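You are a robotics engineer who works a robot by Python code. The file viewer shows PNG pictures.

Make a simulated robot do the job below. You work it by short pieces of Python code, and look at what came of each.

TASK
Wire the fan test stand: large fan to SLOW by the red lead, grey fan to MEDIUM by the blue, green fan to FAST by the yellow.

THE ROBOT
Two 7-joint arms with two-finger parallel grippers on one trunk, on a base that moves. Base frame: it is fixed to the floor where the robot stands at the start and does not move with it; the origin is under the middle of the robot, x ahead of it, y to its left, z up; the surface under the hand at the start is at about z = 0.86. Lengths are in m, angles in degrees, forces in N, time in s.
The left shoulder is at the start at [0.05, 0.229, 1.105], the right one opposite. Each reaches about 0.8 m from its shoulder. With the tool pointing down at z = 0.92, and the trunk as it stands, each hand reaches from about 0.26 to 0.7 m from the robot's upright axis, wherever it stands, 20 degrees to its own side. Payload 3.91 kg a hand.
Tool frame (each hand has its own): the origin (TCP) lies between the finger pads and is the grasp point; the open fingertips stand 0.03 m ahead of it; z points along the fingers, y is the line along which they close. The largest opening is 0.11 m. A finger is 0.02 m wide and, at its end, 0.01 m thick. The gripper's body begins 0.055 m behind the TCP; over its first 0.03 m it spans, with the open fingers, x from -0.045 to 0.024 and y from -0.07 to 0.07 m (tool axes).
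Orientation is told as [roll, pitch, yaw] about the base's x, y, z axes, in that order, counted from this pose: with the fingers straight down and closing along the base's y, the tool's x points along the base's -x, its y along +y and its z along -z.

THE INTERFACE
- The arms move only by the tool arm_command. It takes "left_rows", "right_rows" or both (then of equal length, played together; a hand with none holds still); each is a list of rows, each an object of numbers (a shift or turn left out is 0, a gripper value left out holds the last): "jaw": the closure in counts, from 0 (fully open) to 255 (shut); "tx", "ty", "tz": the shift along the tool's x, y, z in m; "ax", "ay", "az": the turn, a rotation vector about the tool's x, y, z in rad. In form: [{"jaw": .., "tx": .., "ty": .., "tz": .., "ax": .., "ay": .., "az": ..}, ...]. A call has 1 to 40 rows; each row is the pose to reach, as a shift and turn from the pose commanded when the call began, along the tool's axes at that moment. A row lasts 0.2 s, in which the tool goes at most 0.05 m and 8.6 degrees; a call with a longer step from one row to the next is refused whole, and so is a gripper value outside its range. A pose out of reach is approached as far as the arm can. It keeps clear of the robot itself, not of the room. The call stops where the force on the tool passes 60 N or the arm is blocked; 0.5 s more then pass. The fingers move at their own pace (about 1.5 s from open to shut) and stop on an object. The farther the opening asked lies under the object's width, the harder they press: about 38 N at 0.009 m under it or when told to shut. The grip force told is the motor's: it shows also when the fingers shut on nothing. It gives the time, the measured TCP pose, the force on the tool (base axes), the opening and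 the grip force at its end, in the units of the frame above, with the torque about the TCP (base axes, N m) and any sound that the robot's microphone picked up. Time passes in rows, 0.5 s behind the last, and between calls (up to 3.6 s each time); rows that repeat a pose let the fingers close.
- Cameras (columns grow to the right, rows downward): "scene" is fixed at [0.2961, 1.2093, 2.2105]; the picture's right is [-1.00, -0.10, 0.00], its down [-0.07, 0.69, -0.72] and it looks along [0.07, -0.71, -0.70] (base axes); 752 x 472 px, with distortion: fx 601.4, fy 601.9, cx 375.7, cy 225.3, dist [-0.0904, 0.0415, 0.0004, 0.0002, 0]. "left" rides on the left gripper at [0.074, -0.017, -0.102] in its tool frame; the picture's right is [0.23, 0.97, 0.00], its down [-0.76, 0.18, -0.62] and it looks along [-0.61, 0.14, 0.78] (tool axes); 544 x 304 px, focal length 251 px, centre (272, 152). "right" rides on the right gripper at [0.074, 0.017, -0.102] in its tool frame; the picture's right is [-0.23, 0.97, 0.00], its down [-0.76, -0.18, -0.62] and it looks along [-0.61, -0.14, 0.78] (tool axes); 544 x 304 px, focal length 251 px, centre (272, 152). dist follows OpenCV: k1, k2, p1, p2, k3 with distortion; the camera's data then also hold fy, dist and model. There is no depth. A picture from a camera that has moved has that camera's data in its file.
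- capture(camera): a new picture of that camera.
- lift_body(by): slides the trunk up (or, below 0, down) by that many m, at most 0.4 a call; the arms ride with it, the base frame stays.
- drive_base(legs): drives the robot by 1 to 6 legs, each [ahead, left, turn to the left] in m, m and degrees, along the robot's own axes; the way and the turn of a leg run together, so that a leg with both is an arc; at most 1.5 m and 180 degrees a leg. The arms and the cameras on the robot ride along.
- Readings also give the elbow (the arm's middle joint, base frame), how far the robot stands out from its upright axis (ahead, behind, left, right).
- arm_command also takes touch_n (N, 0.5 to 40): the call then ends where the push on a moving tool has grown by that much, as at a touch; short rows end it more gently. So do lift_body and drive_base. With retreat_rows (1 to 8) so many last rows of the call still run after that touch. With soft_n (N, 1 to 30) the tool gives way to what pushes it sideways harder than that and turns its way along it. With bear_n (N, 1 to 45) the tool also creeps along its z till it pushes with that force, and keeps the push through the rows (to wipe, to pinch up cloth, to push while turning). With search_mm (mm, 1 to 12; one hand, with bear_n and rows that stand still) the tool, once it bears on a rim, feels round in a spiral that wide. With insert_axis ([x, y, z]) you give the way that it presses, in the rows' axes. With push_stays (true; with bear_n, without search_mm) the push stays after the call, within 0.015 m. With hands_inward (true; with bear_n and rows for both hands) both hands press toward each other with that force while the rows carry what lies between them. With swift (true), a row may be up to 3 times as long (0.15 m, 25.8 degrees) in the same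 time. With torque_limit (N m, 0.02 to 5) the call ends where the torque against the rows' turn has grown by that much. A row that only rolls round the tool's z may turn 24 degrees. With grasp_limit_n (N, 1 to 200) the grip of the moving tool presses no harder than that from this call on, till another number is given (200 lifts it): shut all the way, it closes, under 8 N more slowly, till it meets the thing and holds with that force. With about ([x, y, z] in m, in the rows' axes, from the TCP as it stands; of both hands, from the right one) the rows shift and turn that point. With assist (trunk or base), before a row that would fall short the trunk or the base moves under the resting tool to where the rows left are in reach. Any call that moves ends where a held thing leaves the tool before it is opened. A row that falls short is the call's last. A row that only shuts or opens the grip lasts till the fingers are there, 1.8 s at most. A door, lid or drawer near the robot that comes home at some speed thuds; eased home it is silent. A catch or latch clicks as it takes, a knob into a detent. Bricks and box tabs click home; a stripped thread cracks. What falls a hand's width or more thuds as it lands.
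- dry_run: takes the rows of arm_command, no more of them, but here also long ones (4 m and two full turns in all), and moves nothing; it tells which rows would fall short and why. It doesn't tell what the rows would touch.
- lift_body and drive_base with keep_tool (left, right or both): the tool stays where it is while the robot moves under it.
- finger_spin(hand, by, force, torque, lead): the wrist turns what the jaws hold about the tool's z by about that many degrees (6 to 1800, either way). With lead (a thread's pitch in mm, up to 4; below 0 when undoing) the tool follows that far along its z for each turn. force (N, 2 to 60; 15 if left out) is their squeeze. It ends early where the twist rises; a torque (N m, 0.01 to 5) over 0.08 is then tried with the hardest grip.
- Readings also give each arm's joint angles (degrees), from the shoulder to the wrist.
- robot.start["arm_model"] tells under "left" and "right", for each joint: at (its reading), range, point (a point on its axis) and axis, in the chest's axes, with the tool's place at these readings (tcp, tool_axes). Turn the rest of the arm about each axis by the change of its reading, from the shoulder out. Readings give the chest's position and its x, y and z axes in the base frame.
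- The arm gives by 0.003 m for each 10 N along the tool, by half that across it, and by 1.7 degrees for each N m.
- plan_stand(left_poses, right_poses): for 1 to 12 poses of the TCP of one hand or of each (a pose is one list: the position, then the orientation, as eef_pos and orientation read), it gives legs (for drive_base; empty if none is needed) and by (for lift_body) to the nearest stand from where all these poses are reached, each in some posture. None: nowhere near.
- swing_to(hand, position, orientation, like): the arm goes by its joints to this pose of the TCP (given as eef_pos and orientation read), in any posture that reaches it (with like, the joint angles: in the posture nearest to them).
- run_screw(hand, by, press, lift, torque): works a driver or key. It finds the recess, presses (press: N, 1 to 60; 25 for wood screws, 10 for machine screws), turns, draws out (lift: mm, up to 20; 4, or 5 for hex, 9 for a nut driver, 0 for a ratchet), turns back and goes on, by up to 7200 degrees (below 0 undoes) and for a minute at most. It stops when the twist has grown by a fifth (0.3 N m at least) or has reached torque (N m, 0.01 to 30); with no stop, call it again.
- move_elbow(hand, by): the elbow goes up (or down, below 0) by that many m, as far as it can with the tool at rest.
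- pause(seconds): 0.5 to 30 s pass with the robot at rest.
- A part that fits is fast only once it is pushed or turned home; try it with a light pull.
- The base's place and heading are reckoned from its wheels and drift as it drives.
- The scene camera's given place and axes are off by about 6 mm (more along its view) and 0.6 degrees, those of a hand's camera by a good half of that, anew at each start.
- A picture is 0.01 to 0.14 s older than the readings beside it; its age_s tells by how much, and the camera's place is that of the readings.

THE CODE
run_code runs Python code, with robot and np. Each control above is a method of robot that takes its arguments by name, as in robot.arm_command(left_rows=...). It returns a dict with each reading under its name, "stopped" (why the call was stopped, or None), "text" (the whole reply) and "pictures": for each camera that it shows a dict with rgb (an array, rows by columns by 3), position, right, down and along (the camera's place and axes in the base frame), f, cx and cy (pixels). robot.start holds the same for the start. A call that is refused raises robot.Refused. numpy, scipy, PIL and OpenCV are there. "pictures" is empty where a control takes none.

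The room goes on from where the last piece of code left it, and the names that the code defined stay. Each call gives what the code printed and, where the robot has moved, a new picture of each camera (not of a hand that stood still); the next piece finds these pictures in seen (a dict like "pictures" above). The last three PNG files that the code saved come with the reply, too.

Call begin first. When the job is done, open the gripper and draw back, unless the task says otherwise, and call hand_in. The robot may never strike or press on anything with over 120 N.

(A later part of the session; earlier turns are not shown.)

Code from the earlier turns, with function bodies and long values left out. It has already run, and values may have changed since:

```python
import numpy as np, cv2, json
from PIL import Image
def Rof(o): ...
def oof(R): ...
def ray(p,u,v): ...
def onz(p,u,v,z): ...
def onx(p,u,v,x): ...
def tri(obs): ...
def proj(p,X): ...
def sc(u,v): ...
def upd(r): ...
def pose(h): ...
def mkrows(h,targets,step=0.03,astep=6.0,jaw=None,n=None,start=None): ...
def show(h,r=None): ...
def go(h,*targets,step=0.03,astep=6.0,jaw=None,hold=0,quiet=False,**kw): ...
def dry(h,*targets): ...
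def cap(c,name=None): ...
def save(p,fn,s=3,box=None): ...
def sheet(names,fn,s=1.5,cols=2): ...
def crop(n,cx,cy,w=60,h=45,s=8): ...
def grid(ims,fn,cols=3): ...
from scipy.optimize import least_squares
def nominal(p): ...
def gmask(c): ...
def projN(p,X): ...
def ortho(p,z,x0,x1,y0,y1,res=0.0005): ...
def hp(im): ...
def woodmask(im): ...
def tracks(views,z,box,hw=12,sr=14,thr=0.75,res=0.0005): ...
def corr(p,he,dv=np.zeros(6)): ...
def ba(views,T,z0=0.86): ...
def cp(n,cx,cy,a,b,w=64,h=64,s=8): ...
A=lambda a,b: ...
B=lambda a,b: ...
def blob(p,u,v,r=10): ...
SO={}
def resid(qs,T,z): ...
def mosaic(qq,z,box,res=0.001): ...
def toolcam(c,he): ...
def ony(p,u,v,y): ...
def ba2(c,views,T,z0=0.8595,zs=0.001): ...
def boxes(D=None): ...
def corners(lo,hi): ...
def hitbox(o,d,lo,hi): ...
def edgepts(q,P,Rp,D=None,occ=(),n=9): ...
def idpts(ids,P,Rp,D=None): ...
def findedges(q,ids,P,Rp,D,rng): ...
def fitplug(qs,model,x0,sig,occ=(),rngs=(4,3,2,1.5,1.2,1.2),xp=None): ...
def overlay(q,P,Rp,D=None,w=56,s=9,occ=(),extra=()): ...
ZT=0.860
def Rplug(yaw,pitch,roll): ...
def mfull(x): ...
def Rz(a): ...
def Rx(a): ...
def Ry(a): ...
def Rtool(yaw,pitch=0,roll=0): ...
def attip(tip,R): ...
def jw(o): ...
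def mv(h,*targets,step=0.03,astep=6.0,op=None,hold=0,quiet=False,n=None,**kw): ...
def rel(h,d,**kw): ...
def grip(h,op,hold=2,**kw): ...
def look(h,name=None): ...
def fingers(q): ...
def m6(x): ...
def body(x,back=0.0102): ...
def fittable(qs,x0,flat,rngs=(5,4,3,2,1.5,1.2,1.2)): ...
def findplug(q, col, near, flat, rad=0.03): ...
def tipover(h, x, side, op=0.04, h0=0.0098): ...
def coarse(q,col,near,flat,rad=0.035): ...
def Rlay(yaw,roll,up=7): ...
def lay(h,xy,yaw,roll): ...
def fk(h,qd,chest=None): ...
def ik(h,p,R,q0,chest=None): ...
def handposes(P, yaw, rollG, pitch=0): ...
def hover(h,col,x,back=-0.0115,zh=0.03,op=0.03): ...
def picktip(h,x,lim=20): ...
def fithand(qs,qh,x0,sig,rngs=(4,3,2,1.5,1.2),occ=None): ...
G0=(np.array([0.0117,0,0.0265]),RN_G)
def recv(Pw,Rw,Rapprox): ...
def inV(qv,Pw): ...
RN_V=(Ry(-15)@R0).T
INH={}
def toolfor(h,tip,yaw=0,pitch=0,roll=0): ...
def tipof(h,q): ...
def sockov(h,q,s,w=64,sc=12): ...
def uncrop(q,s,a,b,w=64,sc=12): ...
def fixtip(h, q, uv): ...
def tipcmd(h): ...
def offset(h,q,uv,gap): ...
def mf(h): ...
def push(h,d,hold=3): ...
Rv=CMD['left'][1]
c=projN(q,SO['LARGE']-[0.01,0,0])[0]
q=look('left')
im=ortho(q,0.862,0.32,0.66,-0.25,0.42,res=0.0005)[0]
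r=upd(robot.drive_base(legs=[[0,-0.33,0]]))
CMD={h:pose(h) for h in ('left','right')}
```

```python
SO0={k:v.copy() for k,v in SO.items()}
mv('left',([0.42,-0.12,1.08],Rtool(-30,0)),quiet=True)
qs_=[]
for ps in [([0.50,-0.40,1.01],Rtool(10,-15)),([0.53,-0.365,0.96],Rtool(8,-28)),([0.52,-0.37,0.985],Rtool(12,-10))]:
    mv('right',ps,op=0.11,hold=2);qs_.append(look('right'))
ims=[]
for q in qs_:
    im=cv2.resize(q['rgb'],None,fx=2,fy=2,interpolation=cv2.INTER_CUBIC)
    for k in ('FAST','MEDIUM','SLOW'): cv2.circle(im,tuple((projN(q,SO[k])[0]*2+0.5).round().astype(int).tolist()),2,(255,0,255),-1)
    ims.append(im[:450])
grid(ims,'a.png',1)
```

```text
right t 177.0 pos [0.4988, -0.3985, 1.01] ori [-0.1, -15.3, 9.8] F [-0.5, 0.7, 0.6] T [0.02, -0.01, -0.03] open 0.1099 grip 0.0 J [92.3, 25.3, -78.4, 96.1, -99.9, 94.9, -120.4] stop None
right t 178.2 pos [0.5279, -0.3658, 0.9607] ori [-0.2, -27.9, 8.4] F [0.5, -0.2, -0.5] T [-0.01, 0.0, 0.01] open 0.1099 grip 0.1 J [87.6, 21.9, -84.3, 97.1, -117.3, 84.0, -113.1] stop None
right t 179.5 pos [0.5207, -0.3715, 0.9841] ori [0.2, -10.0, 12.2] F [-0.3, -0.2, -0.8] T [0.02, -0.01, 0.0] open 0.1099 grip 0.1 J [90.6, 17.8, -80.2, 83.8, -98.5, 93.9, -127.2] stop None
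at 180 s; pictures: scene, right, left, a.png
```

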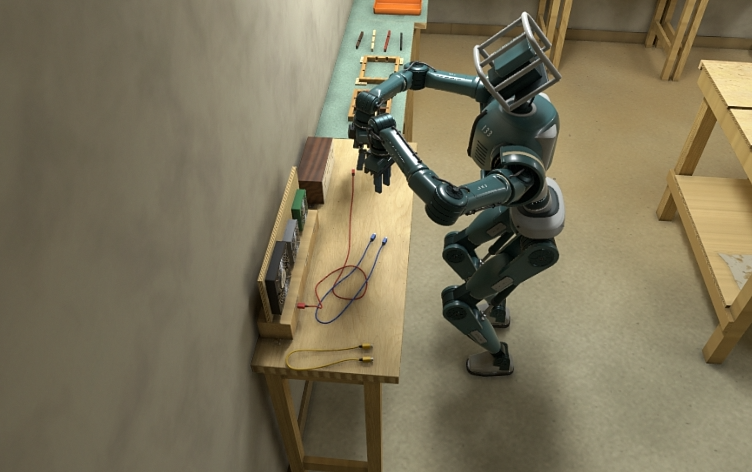

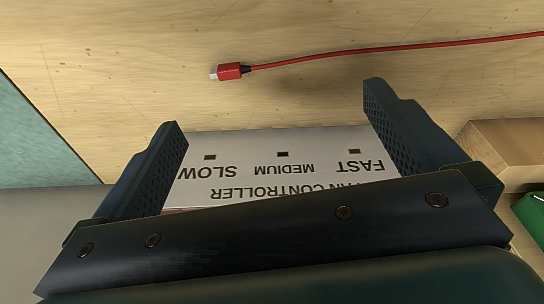

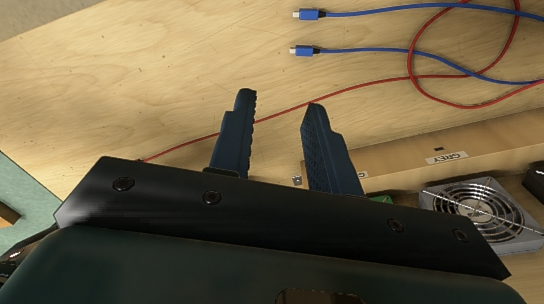

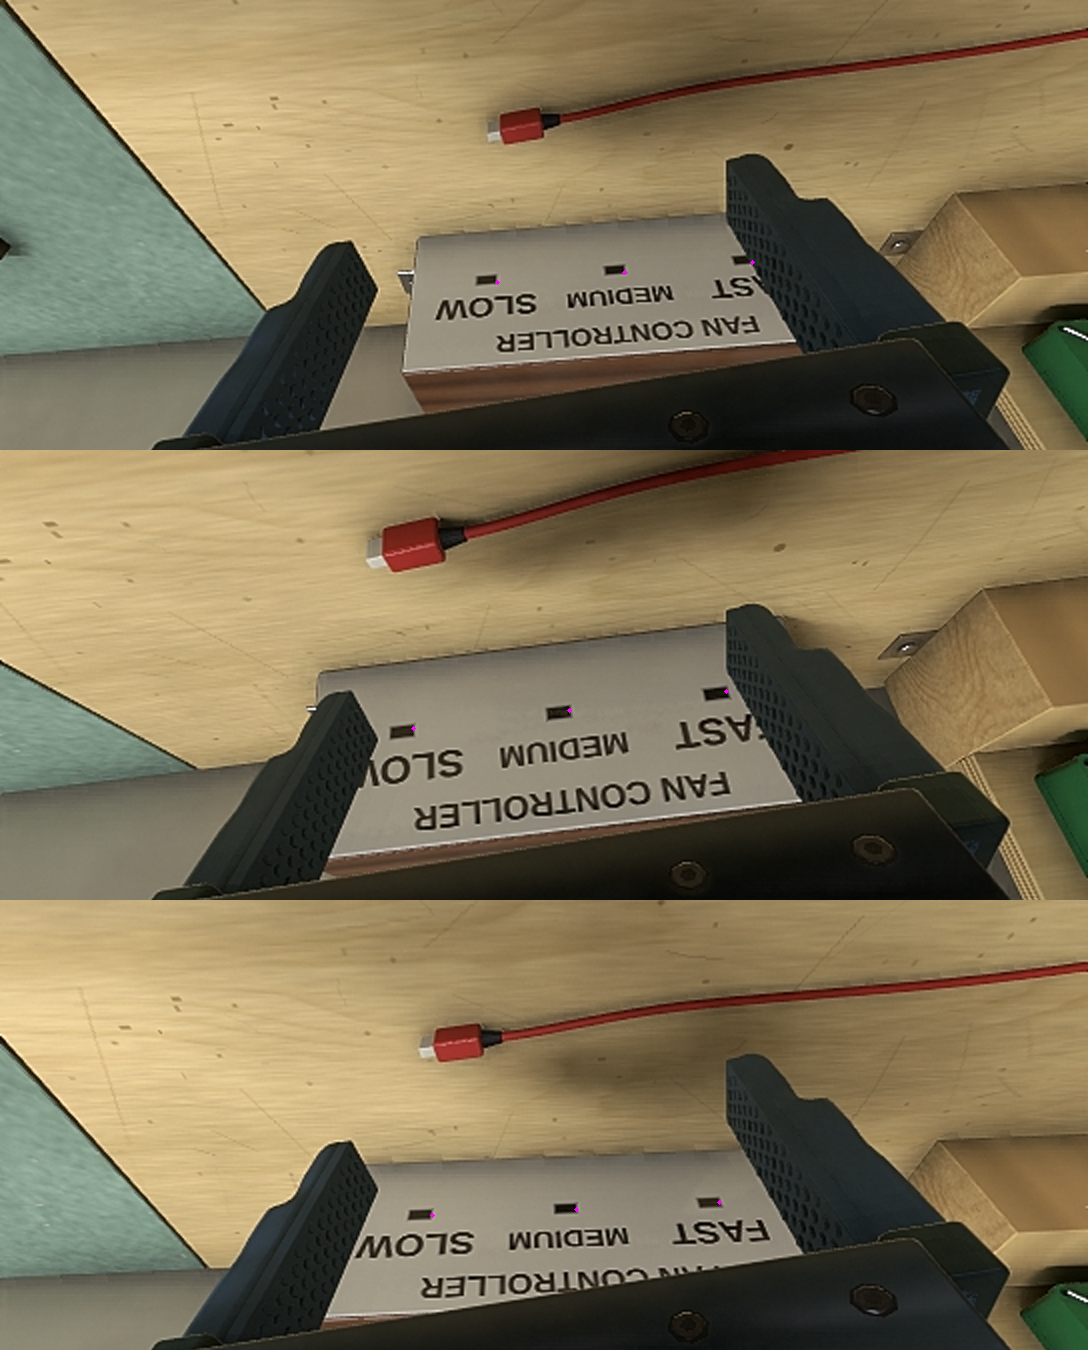

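```python
def reloc(obs):
    c=np.mean([SO0[k] for _,k,_ in obs],0)
    T=lambda x,P:Rz(x[3])@(P-c)+c+x[:3]
    f=lambda x:np.r_[np.concatenate([(projN(q,T(x,SO0[k]))[0]-uv)/0.7 for q,k,uv in obs]),x[2]/0.0005,x[3]/1.0]
    s=least_squares(f,np.zeros(4),x_scale=[.001,.001,.001,1]);print('shift',s.x,'res',s.fun.round(1))
    for k in SO0: SO[k]=T(s.x,SO0[k])
    return s.x
obs=[(q,k,blob(q,*(projN(q,SO0[k]+[0,-0.0055,0])[0]),r=9)[0]) for i,q in enumerate(qs_) for k in ('FAST','MEDIUM','SLOW') if not (k=='FAST' and i<2)]
sh=reloc(obs);PYAW=sh[3];print(SO)
x=coarse(qs_[2],'red',[0.55,-0.415],False,rad=0.02);x,ov=fittable([qs_[2]],x,False,rngs=(3,2,1.5,1.2))
mv('right',([0.48,-0.48,1.04],Rtool(0,-10)),([0.42,-0.66,1.06],Rtool(-10,-10)),op=0.032,quiet=True)
c=body(x,-0.0115);print(robot.dry_run(left_rows=mkrows('left',[attip([c[0],c[1],ZT+0.06],Rtool(x[3])),attip([c[0],c[1],ZT+0.003],Rtool(x[3]))],0.04,7,start=CMD['left']))['text'])
```

```text
shift [-0.0011 -0.0057  0.0003 -0.048 ] res [ 0.3  1.5  0.5  1.5 -0.8 -1.3 -0.9 -1.4  0.1 -0.1  0.4 -0.1  0.5 -0.1
  0.5 -0. ]
{'FAST': array([ 0.6231, -0.2801,  0.9027]), 'MEDIUM': array([ 0.6231, -0.3548,  0.9025]), 'SLOW': array([ 0.6231, -0.4295,  0.9025]), 'GREEN': array([ 0.6247, -0.0668,  0.9016]), 'GREY': array([0.6238, 0.064 , 0.9024]), 'LARGE': array([0.6245, 0.2191, 0.9021])}
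coarse [  2.9063   0.5485  -0.4125 -80.    ]
plug [  0.5488  -0.4117   0.8666 -84.1031  -0.0258  90.0398] rms 0.42
every row is in reach
at 183 s; pictures: scene, right
```

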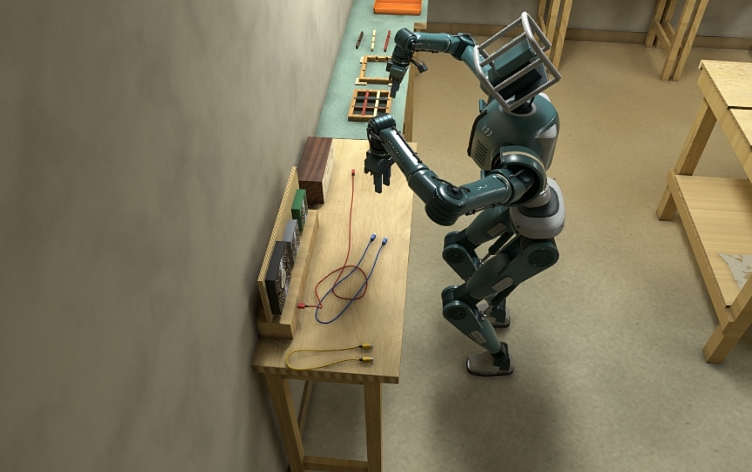

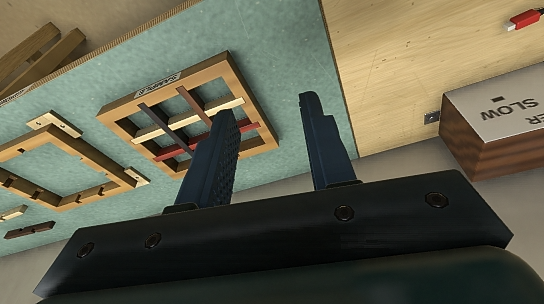

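```python
mv('left',([0.52,-0.36,0.99],Rtool(-75)),quiet=True)
x=hover('left','red',x)
```

```text
left t 187.3 pos [0.5496, -0.4206, 0.9193] ori [0.0, 0.1, -84.0] F [0.0, 0.5, -0.4] T [-0.06, -0.01, 0.03] open 0.0302 grip 0.1 J [91.6, -14.4, -96.8, 36.3, 96.7, -87.1, -33.4] stop None
coarse [  2.8627   0.5483  -0.4122 -84.    ]
plug [  0.5481  -0.4117   0.8667 -83.3471  -0.0438  89.9293] rms 0.6
at 187 s; pictures: scene, right, left, a.png
```

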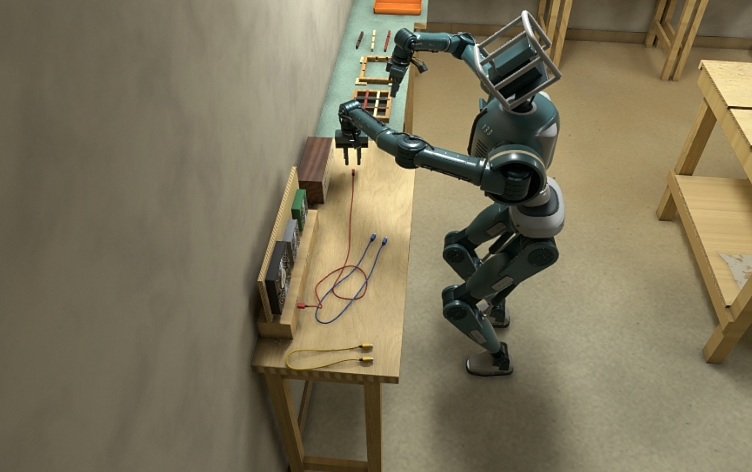

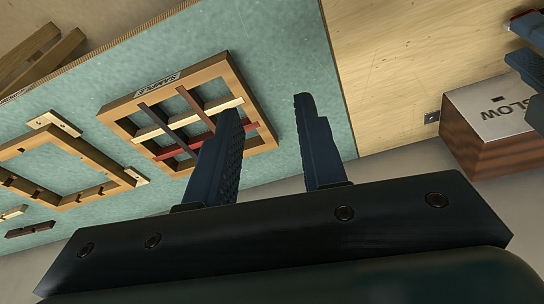

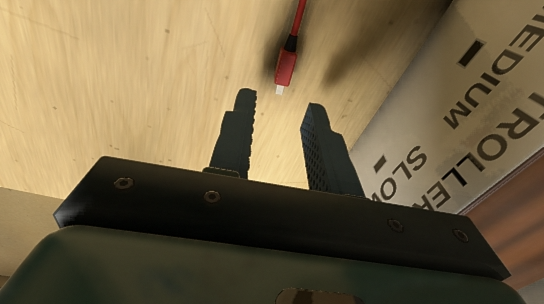

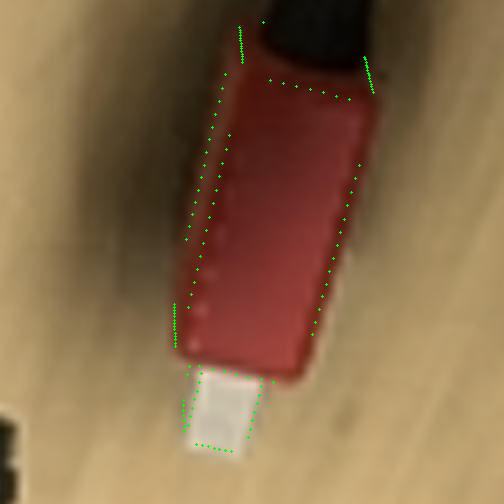

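```python
def hover(h,col,x,back=-0.0115,zh=0.03,op=0.03,move=True):
    c=body(x,back)
    if move: mv(h,attip([c[0],c[1],ZT+0.06],Rtool(x[3])),attip([c[0],c[1],ZT+zh],Rtool(x[3])),step=0.02,op=op,hold=1)
    q=look(h);dl=CMD[h][0]-q['tcp'];print('cmd-picture',dl*1000)
    dl[2]*=0.6;q['position']=q['position']+dl;q['tcp']=q['tcp']+dl
    x0=coarse(q,col,x[:2],False,rad=0.018)
    x0[3]=x[3]+(x0[3]-x[3]+180)%360-180
    x,ov=fittable([q],x0,False,rngs=(4,3,2,1.5,1.2));grid(ov,'c.png',1);return x
x=hover('left','red',x,move=False)
q=picktip('left',x)
ing,ov=fithand([q],q,G0,[.002,.0003,.0005,.5,1,.5]);grid(ov,'b.png',1)
```

```text
cmd-picture [ 0.2378 -2.371  -0.852 ]
coarse [  2.8523   0.5486  -0.4147 -84.    ]
plug [  0.5483  -0.4139   0.8667 -83.4072  -0.0464  89.9111] rms 0.6
left t 189.3 pos [0.5493, -0.4261, 0.8921] ori [-0.1, 0.1, -83.5] F [0.0, -0.4, 0.0] T [0.0, 0.0, -0.01] open 0.0161 grip 0.1 J [88.5, -16.1, -97.4, 33.6, 95.0, -85.0, -33.9] stop None
left t 191.2 pos [0.5492, -0.4262, 0.8922] ori [-0.1, 0.1, -83.5] F [-0.2, -0.5, 0.4] T [0.01, 0.01, 0.01] open 0.0044 grip 19.8 J [88.5, -16.1, -97.4, 33.6, 95.0, -85.0, -33.9] stop None
left t 192.8 pos [0.5493, -0.4252, 0.9342] ori [-0.1, 0.1, -83.5] F [-0.5, 0.5, -0.3] T [-0.02, 0.01, 0.02] open 0.0044 grip 19.5 J [92.8, -15.6, -96.7, 34.6, 97.7, -88.1, -33.6] stop None
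in hand [0.0136 0.0002 0.0258] turn [ 0.0954 -0.3792 -0.3888] rms 0.68 sd [0.0002 0.0001 0.0004 0.3765 0.8547 0.3157]
at 193 s; pictures: scene, left, c.png, a.png, b.png
```

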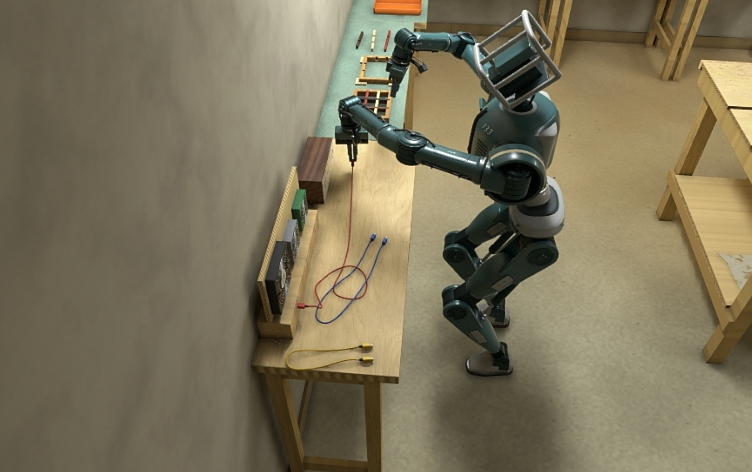

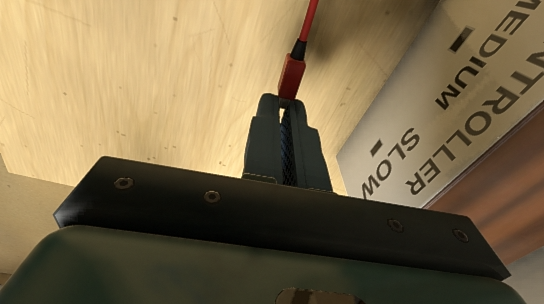

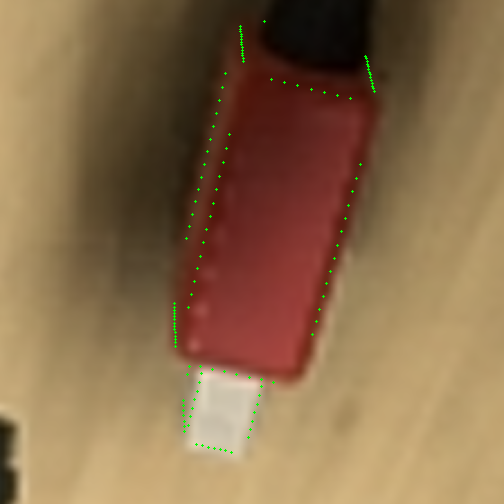

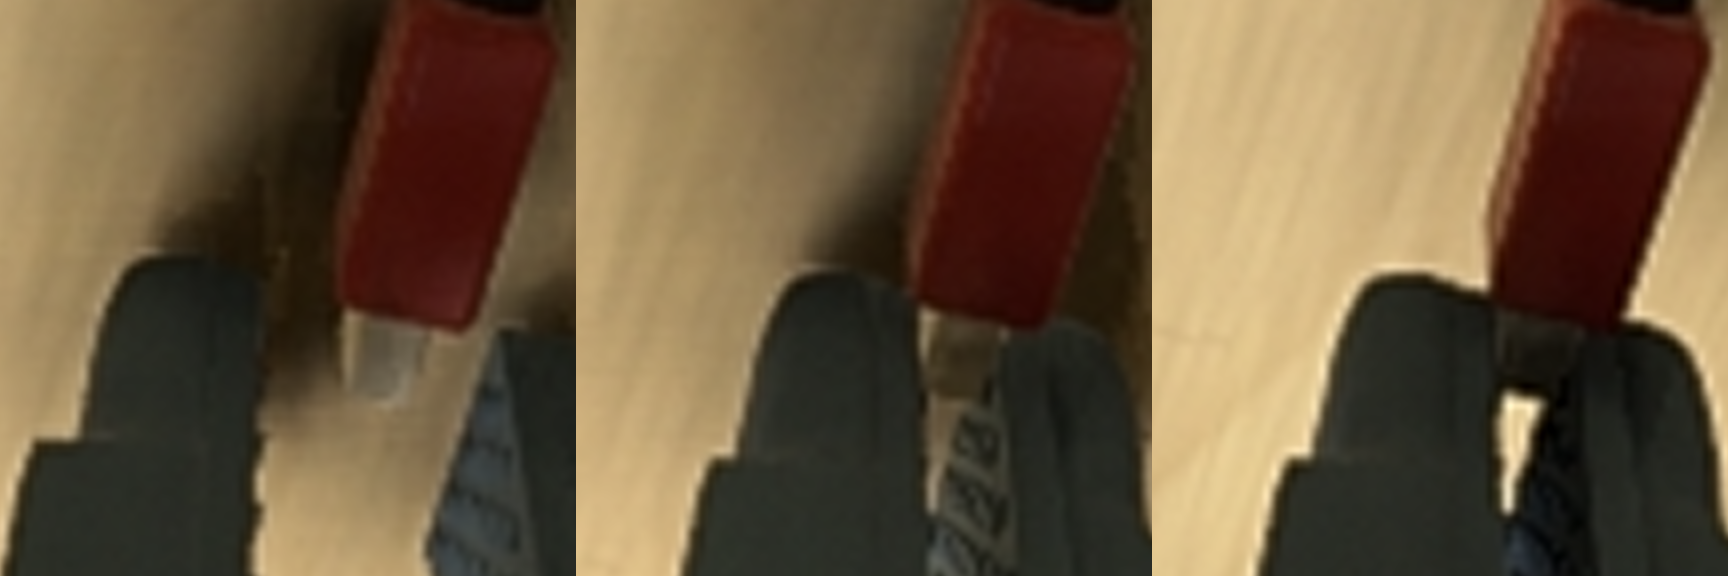

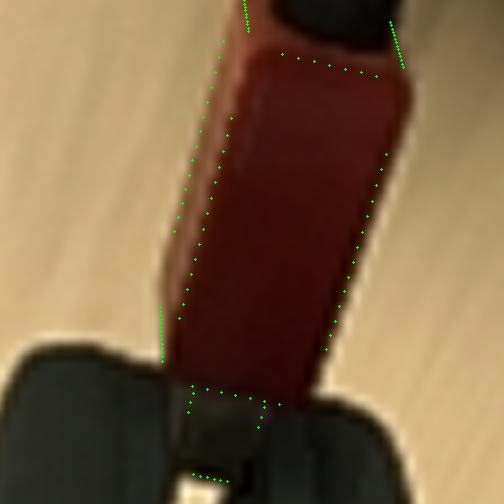

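```python
def toHand(G,V,HP,via=(),yaw=0):
    s_=45 if G=='right' else -45
    g,v=handposes(np.array(HP),yaw,s_)
    mv(G,*via,g,step=0.012,astep=4)
    mv(V,(v[0]-v[1][:,2]*0.13,v[1]),op=0.032,quiet=True)
    mv(V,(v[0]-v[1][:,2]*0.045,v[1]),step=0.015,hold=1)
    return g,v
def stereo(G,V,ing,fn='a.png'):
    qg=look(G);qv=look(V)
    ing,ov=fithand([qg,qv],qg,ing,[.002,.001,.002,1,3,1]);grid(ov,fn,2)
    return ing,qg,qv,qg['tcp']+qg['R']@ing[0],qg['R']@ing[1]
g,v=toHand('left','right',[0.515,-0.355,0.95],via=[([0.535,-0.39,0.965],Rtool(-45,0,-15))])
ing,qg,qv,Pw,Rw=stereo('left','right',ing);print(Pw,Rw[:,0])
```

```text
left t 198.2 pos [0.5263, -0.3341, 0.9716] ori [-45.3, 0.2, -0.1] F [0.1, 0.3, -0.4] T [0.03, 0.03, 0.03] open 0.0044 grip 19.0 J [84.3, 29.1, -83.3, 81.9, 115.1, -58.6, 44.4] stop None
right t 202.0 pos [0.4834, -0.4021, 0.9955] ori [45.9, -10.7, -10.8] F [0.7, 0.6, -0.3] T [0.0, -0.02, -0.02] open 0.0324 grip 0.0 J [75.4, 46.5, -69.4, 109.0, -88.5, 56.2, -115.3] stop None
in hand [ 0.0144 -0.0001  0.0236] turn [-0.2398 -0.4686 -0.004 ] rms 0.74 sd [0.0001 0.0001 0.0001 0.4432 0.494  0.3345]
[ 0.5117 -0.3508  0.9559] [1.     0.0128 0.0024]
at 202 s; pictures: scene, right, left, a.png
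```

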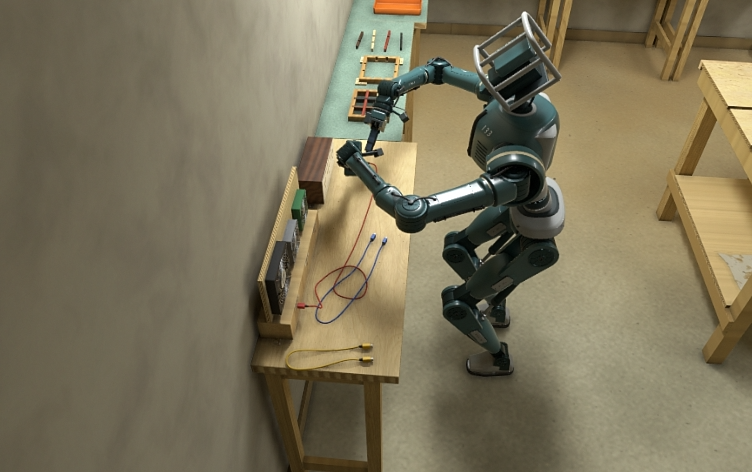

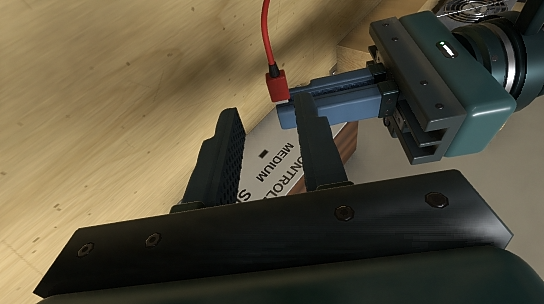

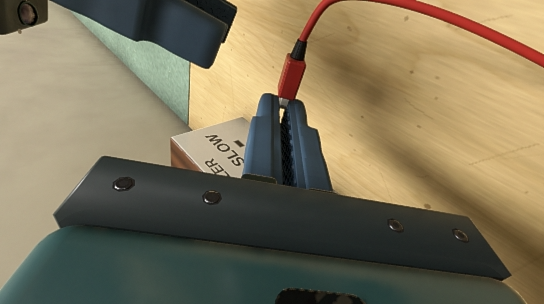

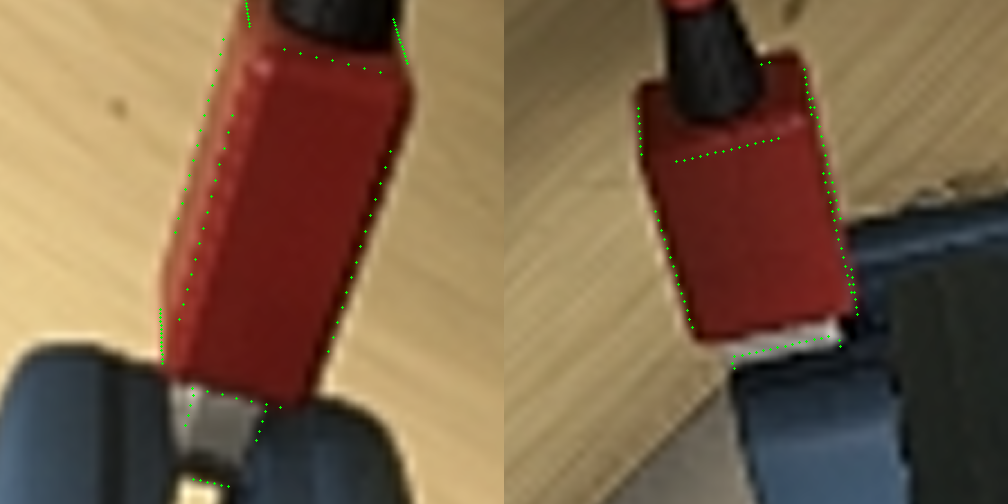

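```python
def fitV(qv,qg,Pw,Rw,fn='a.png'):
    P0=qv['R'].T@(Pw-qv['tcp']);Rn=qv['R'].T@Rw
    # same plug, axes chosen like the nominal in-hand ones
    if (Rn[:,2]@RN_V[:,2])<0: Rn=Rn@Rx(180)
    pv,ov=fithand([qv],qv,(P0,Rn),[.001,.003,.001,.5,.5,.5],occ=fingers(qv)+fingers(qg));grid(ov+[crop(qv,272,115,63,63,8)],fn,2);return pv
def slidein(G,V,ing,v):
    ing,qg,qv,Pw,Rw=stereo(G,V,ing);v2=recv(Pw,Rw,v[1])
    mv(V,(v2[0]-v2[1][:,2]*0.018,v2[1]),step=0.006,hold=1,quiet=True)
    ing,qg,qv,Pw,Rw=stereo(G,V,ing,'b.png');v2=recv(Pw,Rw,v[1])
    mv(V,(CMD[V][0]+v2[0]-qv['tcp']+v2[1][:,0]*0.0005,v2[1]),step=0.003,hold=1,touch_n=4)
    qv=look(V);qg=look(G)
    return ing,fitV(qv,qg,Pw,Rw)
ing,pv=slidein('left','right',ing,v)
```

```text
in hand [ 0.0145 -0.0001  0.0235] turn [-0.0975 -0.3017  0.1187] rms 0.75 sd [0.0001 0.0001 0.0001 0.4417 0.5083 0.3363]
in hand [0.0144 0.     0.024 ] turn [ 0.1328  0.9323 -0.4984] rms 0.68 sd [0.0001 0.0001 0.0001 0.4398 0.5155 0.316 ]
right t 205.4 pos [0.4926, -0.365, 0.9694] ori [45.9, -9.9, -10.0] F [-0.8, 0.4, -0.4] T [0.02, -0.01, -0.01] open 0.0324 grip 0.1 J [73.7, 40.1, -71.9, 105.1, -92.5, 54.0, -114.0] stop None
in hand [-0.014   0.0002  0.0238] turn [ 0.4014 -0.2002  0.1337] rms 0.66 sd [0.0005 0.0001 0.0006 0.4375 0.4877 0.3715]
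at 205 s; pictures: scene, right, b.png, a.png
```

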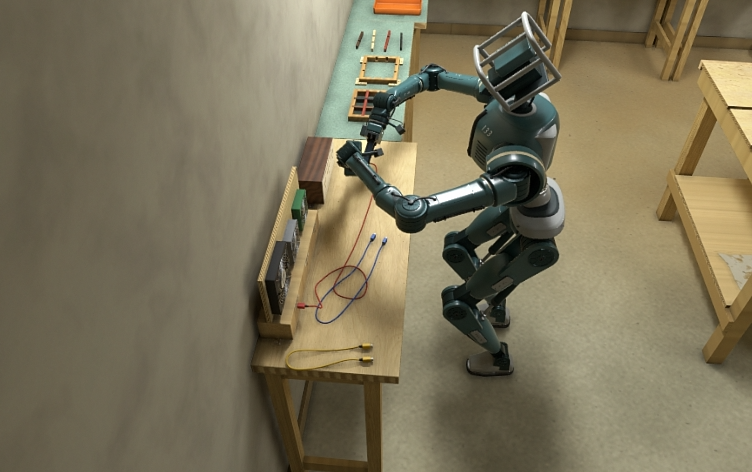

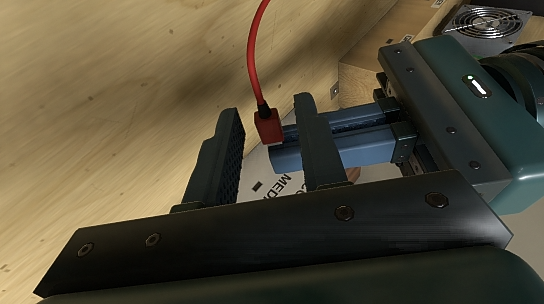

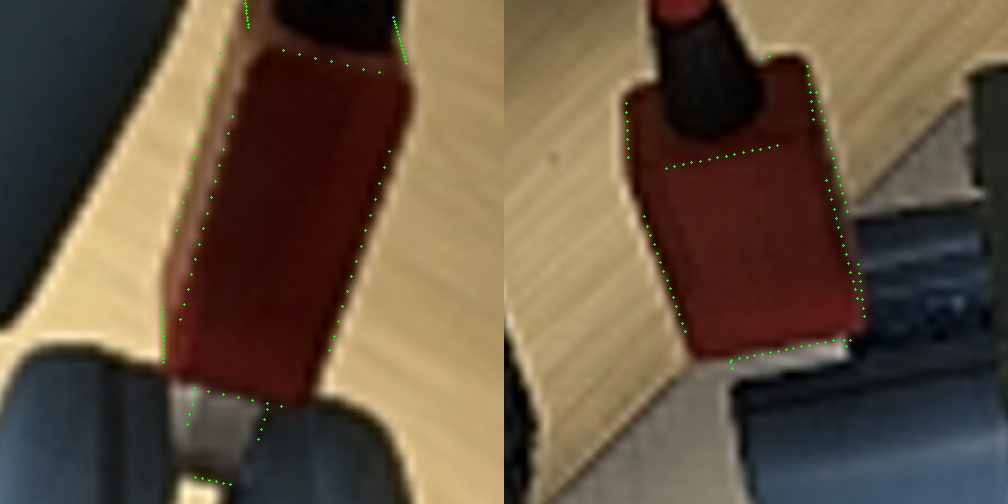

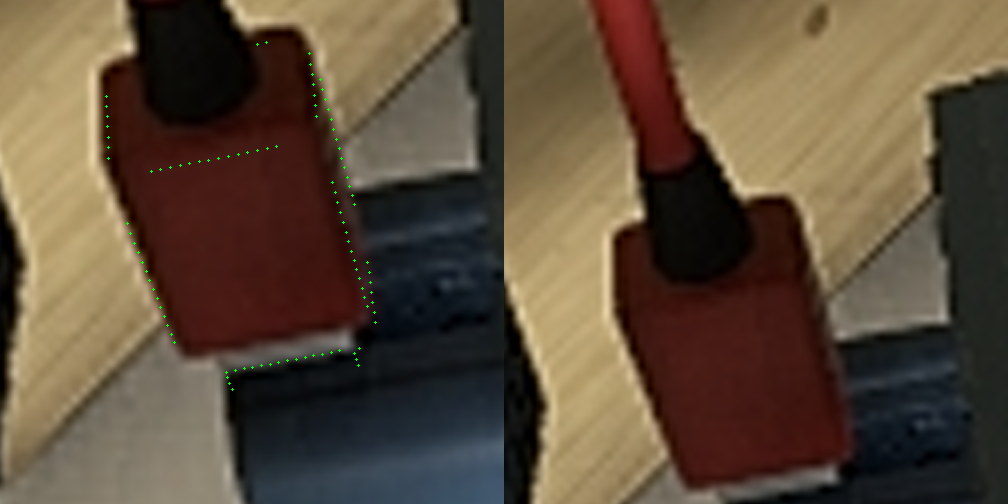

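```python
def takeover(G,V,d):
    rel(V,CMD[V][1]@np.array(d),step=0.002,op=0.02,hold=1,quiet=True)
    r=grip(V,0.0,hold=5,grasp_limit_n=25);print(G,r[G+'_force'])
    if not 0.0118<r[V+'_opening']<0.0142: print('unexpected opening');return None
    grip(G,0.022,hold=2,quiet=True)
    Rg=CMD[G][1]
    mv(G,(CMD[G][0]-Rg[:,0]*0.012,Rg),(CMD[G][0]-Rg[:,0]*0.032-Rg[:,2]*0.03,Rg),step=0.006,hold=1,quiet=True)
    grip(V,0.0,hold=2,grasp_limit_n=200)
    qg=look(G);qv=look(V)
    inv,ov=fithand([qg,qv],qv,(np.array([-0.0145,0,0.027]),RN_V),[.0015,.0004,.0015,.5,2,.5],rngs=(5,4,3,2,1.5,1.2));grid(ov+[crop(qv,272,125,42,42,12)],'a.png',3)
    return inv,qg,qv
inv,qg,qv=takeover('left','right',[0.0012,0.0,-0.0015])
```

```text
right t 207.8 pos [0.4904, -0.3668, 0.97] ori [45.9, -9.9, -9.9] F [0.3, -0.2, -0.3] T [-0.02, 0.03, -0.02] open 0.0131 grip 23.2 J [73.7, 40.4, -71.8, 105.5, -92.4, 54.1, -113.9] stop None
left [-0.2, 0.8, -0.2]
right t 211.7 pos [0.4903, -0.3667, 0.97] ori [45.9, -9.9, -9.9] F [-0.2, 0.6, -0.7] T [0.0, 0.01, 0.04] open 0.0131 grip 23.0 J [73.7, 40.4, -71.8, 105.6, -92.4, 54.1, -113.9] stop None
in hand [-0.015   0.0004  0.0263] turn [-0.4488 -1.4231  0.3235] rms 0.67 sd [0.0001 0.0001 0.0001 0.4731 0.6077 0.4249]
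at 212 s; pictures: scene, right, left, a.png
```

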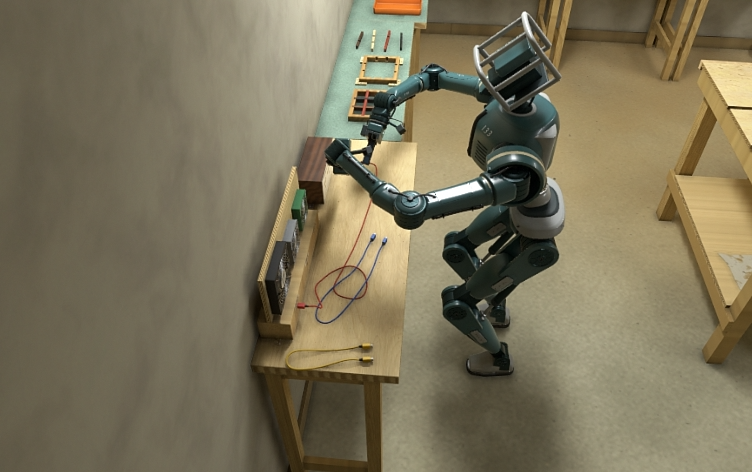

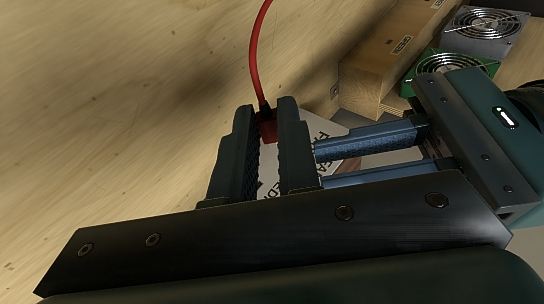

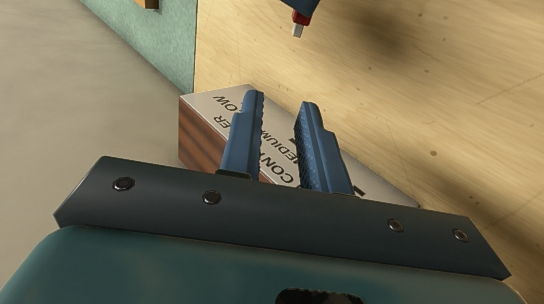

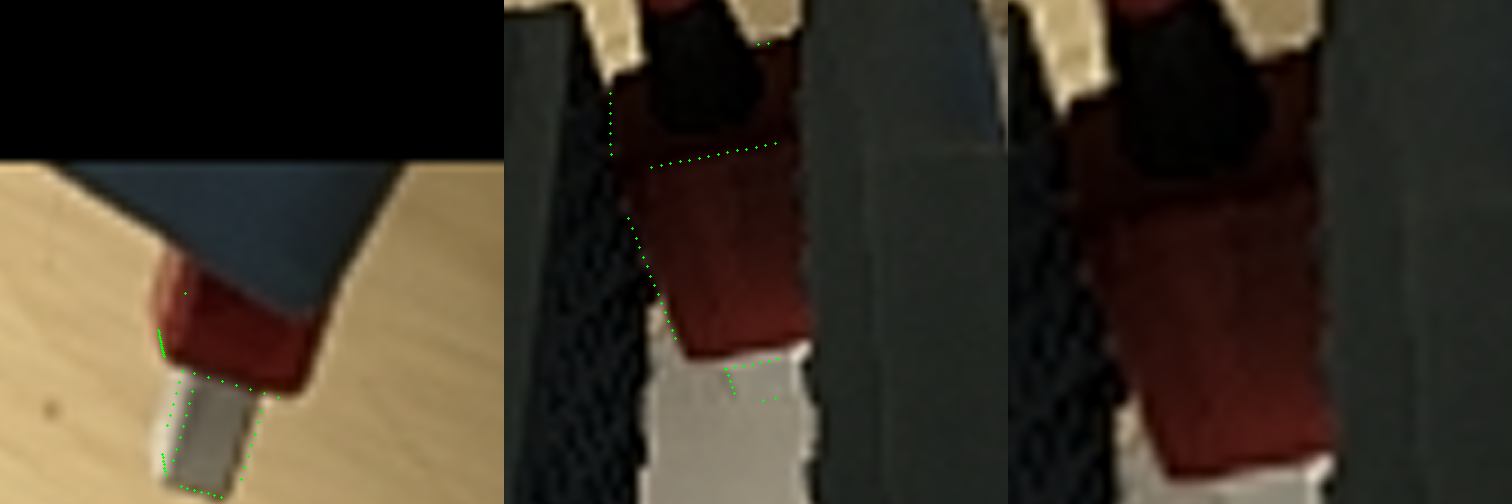

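```python
mv('left',([0.52,-0.2,1.03],Rtool(5,0,-25)),([0.44,-0.08,1.05],Rtool(0,-10,0)),quiet=True)
INH['right']=(np.array([-0.015,0.0001,0.0265]),Ry(-0.6)@RN_V)
grip('right',0.0,hold=5,grasp_limit_n=60)
s=SO['SLOW']
mv('right',toolfor('right',[0.55,-0.40,0.94],0,0,15),toolfor('right',s+[-0.05,0,0.015]),step=0.01,astep=4)
mv('right',toolfor('right',s+[-0.025,0.0,0]),step=0.006,hold=2)
q=look('right');print('tip',tipof('right',q),tipcmd('right'),'socket',s)
grid([sockov('right',q,s)],'a.png',1)
```

```text
right t 215.5 pos [0.4903, -0.3667, 0.97] ori [45.9, -9.9, -9.9] F [0.0, 0.5, 0.2] T [0.02, -0.02, -0.04] open 0.0131 grip 23.0 J [74.6, 40.6, -72.7, 105.6, -91.9, 53.6, -113.8] stop None
right t 218.4 pos [0.5455, -0.4295, 0.9382] ori [0.1, -14.3, 0.1] F [-0.1, -0.1, 0.5] T [-0.04, 0.0, 0.01] open 0.0131 grip 23.4 J [90.0, 26.1, -88.2, 87.2, -102.6, 84.8, -118.7] stop None
right t 220.0 pos [0.5694, -0.4301, 0.9236] ori [0.1, -14.2, 0.1] F [0.5, -0.2, 0.3] T [0.03, 0.02, 0.0] open 0.0131 grip 23.6 J [88.7, 23.6, -88.7, 80.1, -103.3, 82.5, -123.0] stop None
tip [ 0.5988 -0.4297  0.9025] [ 0.5979 -0.4296  0.9022] socket [ 0.6231 -0.4295  0.9025]
at 220 s; pictures: scene, right, left, a.png
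```

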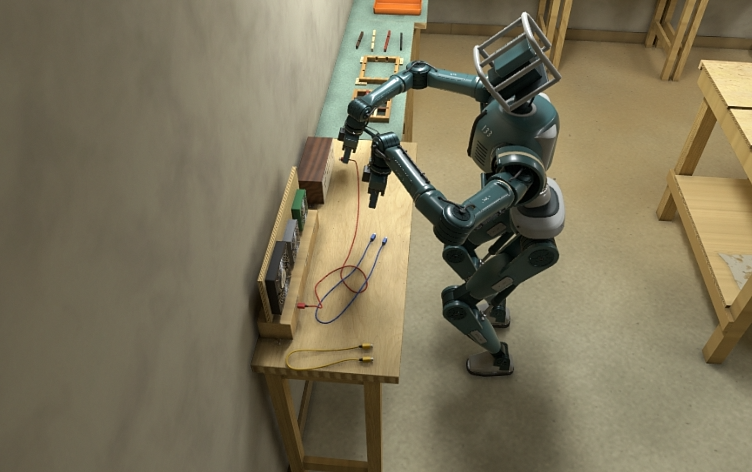

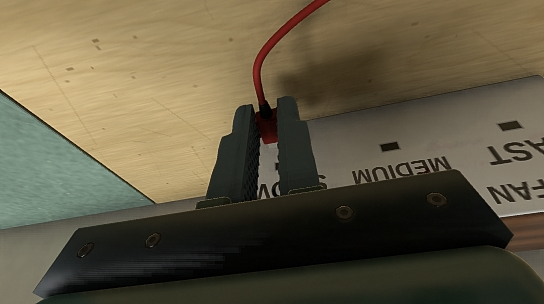

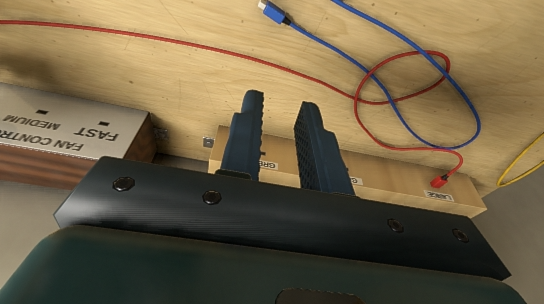

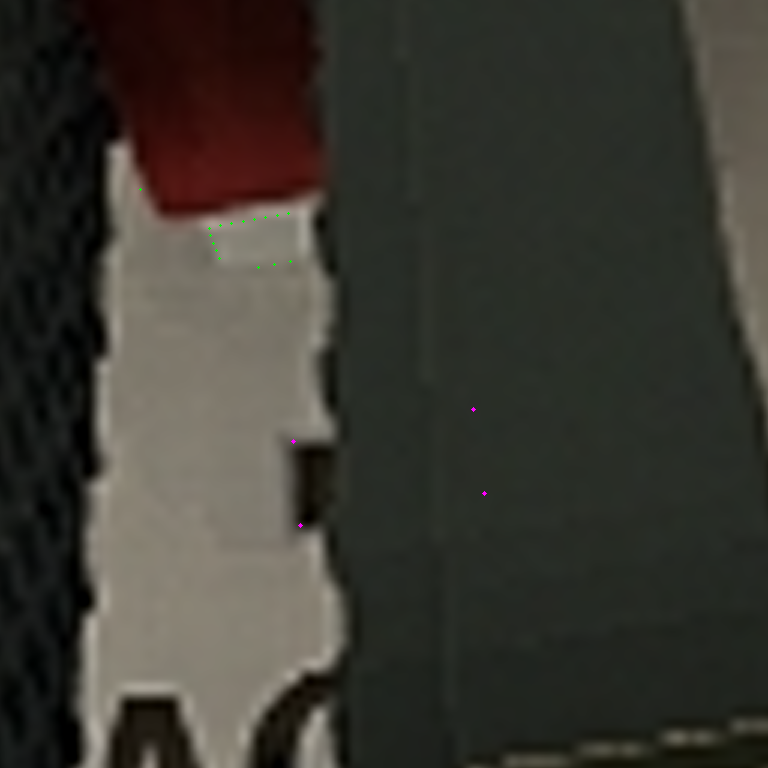

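```python
fixtip('right',q,uncrop(q,s,221,274))
d=offset('right',q,uncrop(q,s,297,531),s[0]-tipcmd('right')[0])
rel('right',d-[0.005,0,0],step=0.003,hold=2)
q=look('right');print('tip',tipof('right',q),tipcmd('right'));grid([sockov('right',q,s,40,20)],'a.png',1)
```

```text
tip shift [ 0.0057 -0.21   -0.0414] [-0.015  -0.0001  0.0265]
socket - tip (mm) [25.2317 -0.0541 -0.3407]
right t 221.9 pos [0.5919, -0.4302, 0.9232] ori [0.1, -14.2, 0.1] F [-0.5, 0.0, 0.1] T [0.03, 0.05, -0.02] open 0.0131 grip 23.7 J [88.6, 20.9, -88.6, 73.5, -102.9, 81.7, -126.9] stop None
tip [ 0.619  -0.4292  0.901 ] [ 0.6181 -0.4299  0.9019]
at 222 s; pictures: scene, right, a.png
```

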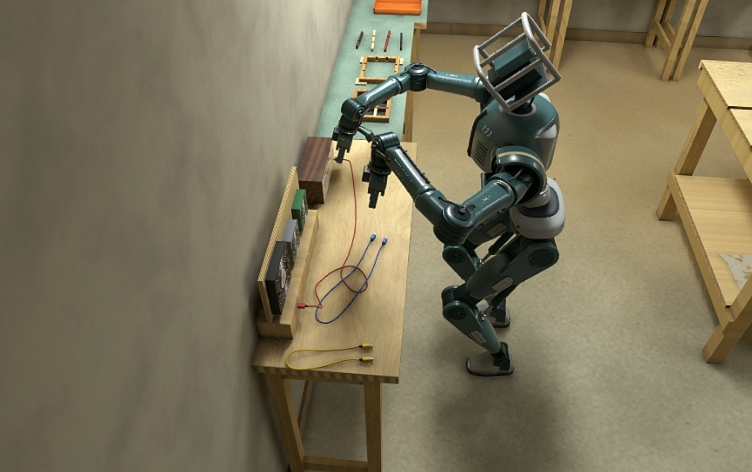

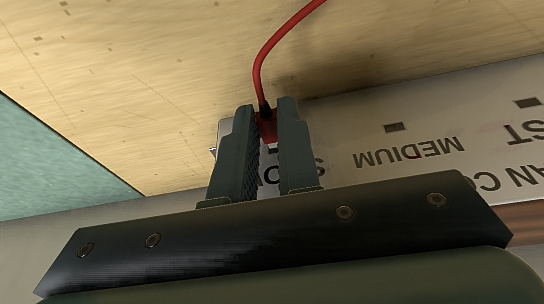

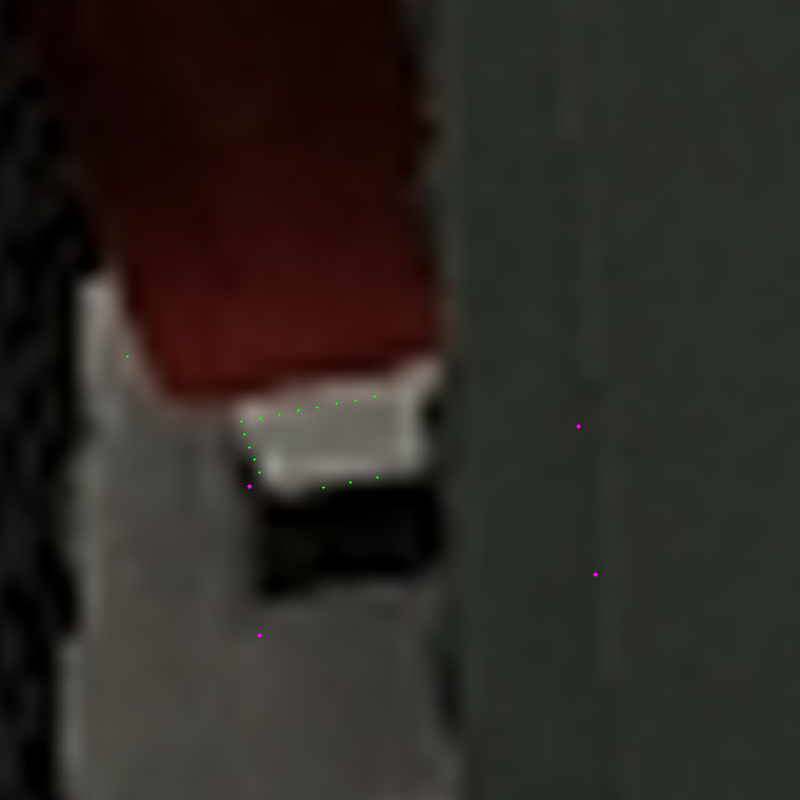

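```python
d=offset('right',q,uncrop(q,s,253,607,40,20),0.0045)
rel('right',[0.002,d[1],d[2]],step=0.001,hold=1,quiet=True)
ims=[crop(look('right'),272,145,24,24,20)]
for i in range(7):
    F=push('right',[0.0008,0,0])
    if i in (2,4): ims.append(crop(look('right'),272,145,24,24,20))
    if np.linalg.norm(F)>5: break
q=look('right');ims.append(crop(q,272,145,24,24,20));grid(ims,'a.png',4)
```

```text
socket - tip (mm) [ 4.5    -0.5106  0.0159]
cmd [ 620.9 -430.4  901.9] meas [0.5927, -0.4312, 0.9249] F [-0.43 -0.37  1.16]  
cmd [ 621.7 -430.4  901.9] meas [0.595, -0.4327, 0.9241] F [-1.11 -0.11  0.39]  
cmd [ 622.5 -430.4  901.9] meas [0.5938, -0.4303, 0.9241] F [-2.32 -0.08  1.88]  
cmd [ 623.3 -430.4  901.9] meas [0.5951, -0.4303, 0.9236] F [-3.64 -0.31  2.31]  
cmd [ 624.1 -430.4  901.9] meas [0.5954, -0.4302, 0.9237] F [-4.94 -0.84  2.59]
at 227 s; pictures: scene, right, a.png
```

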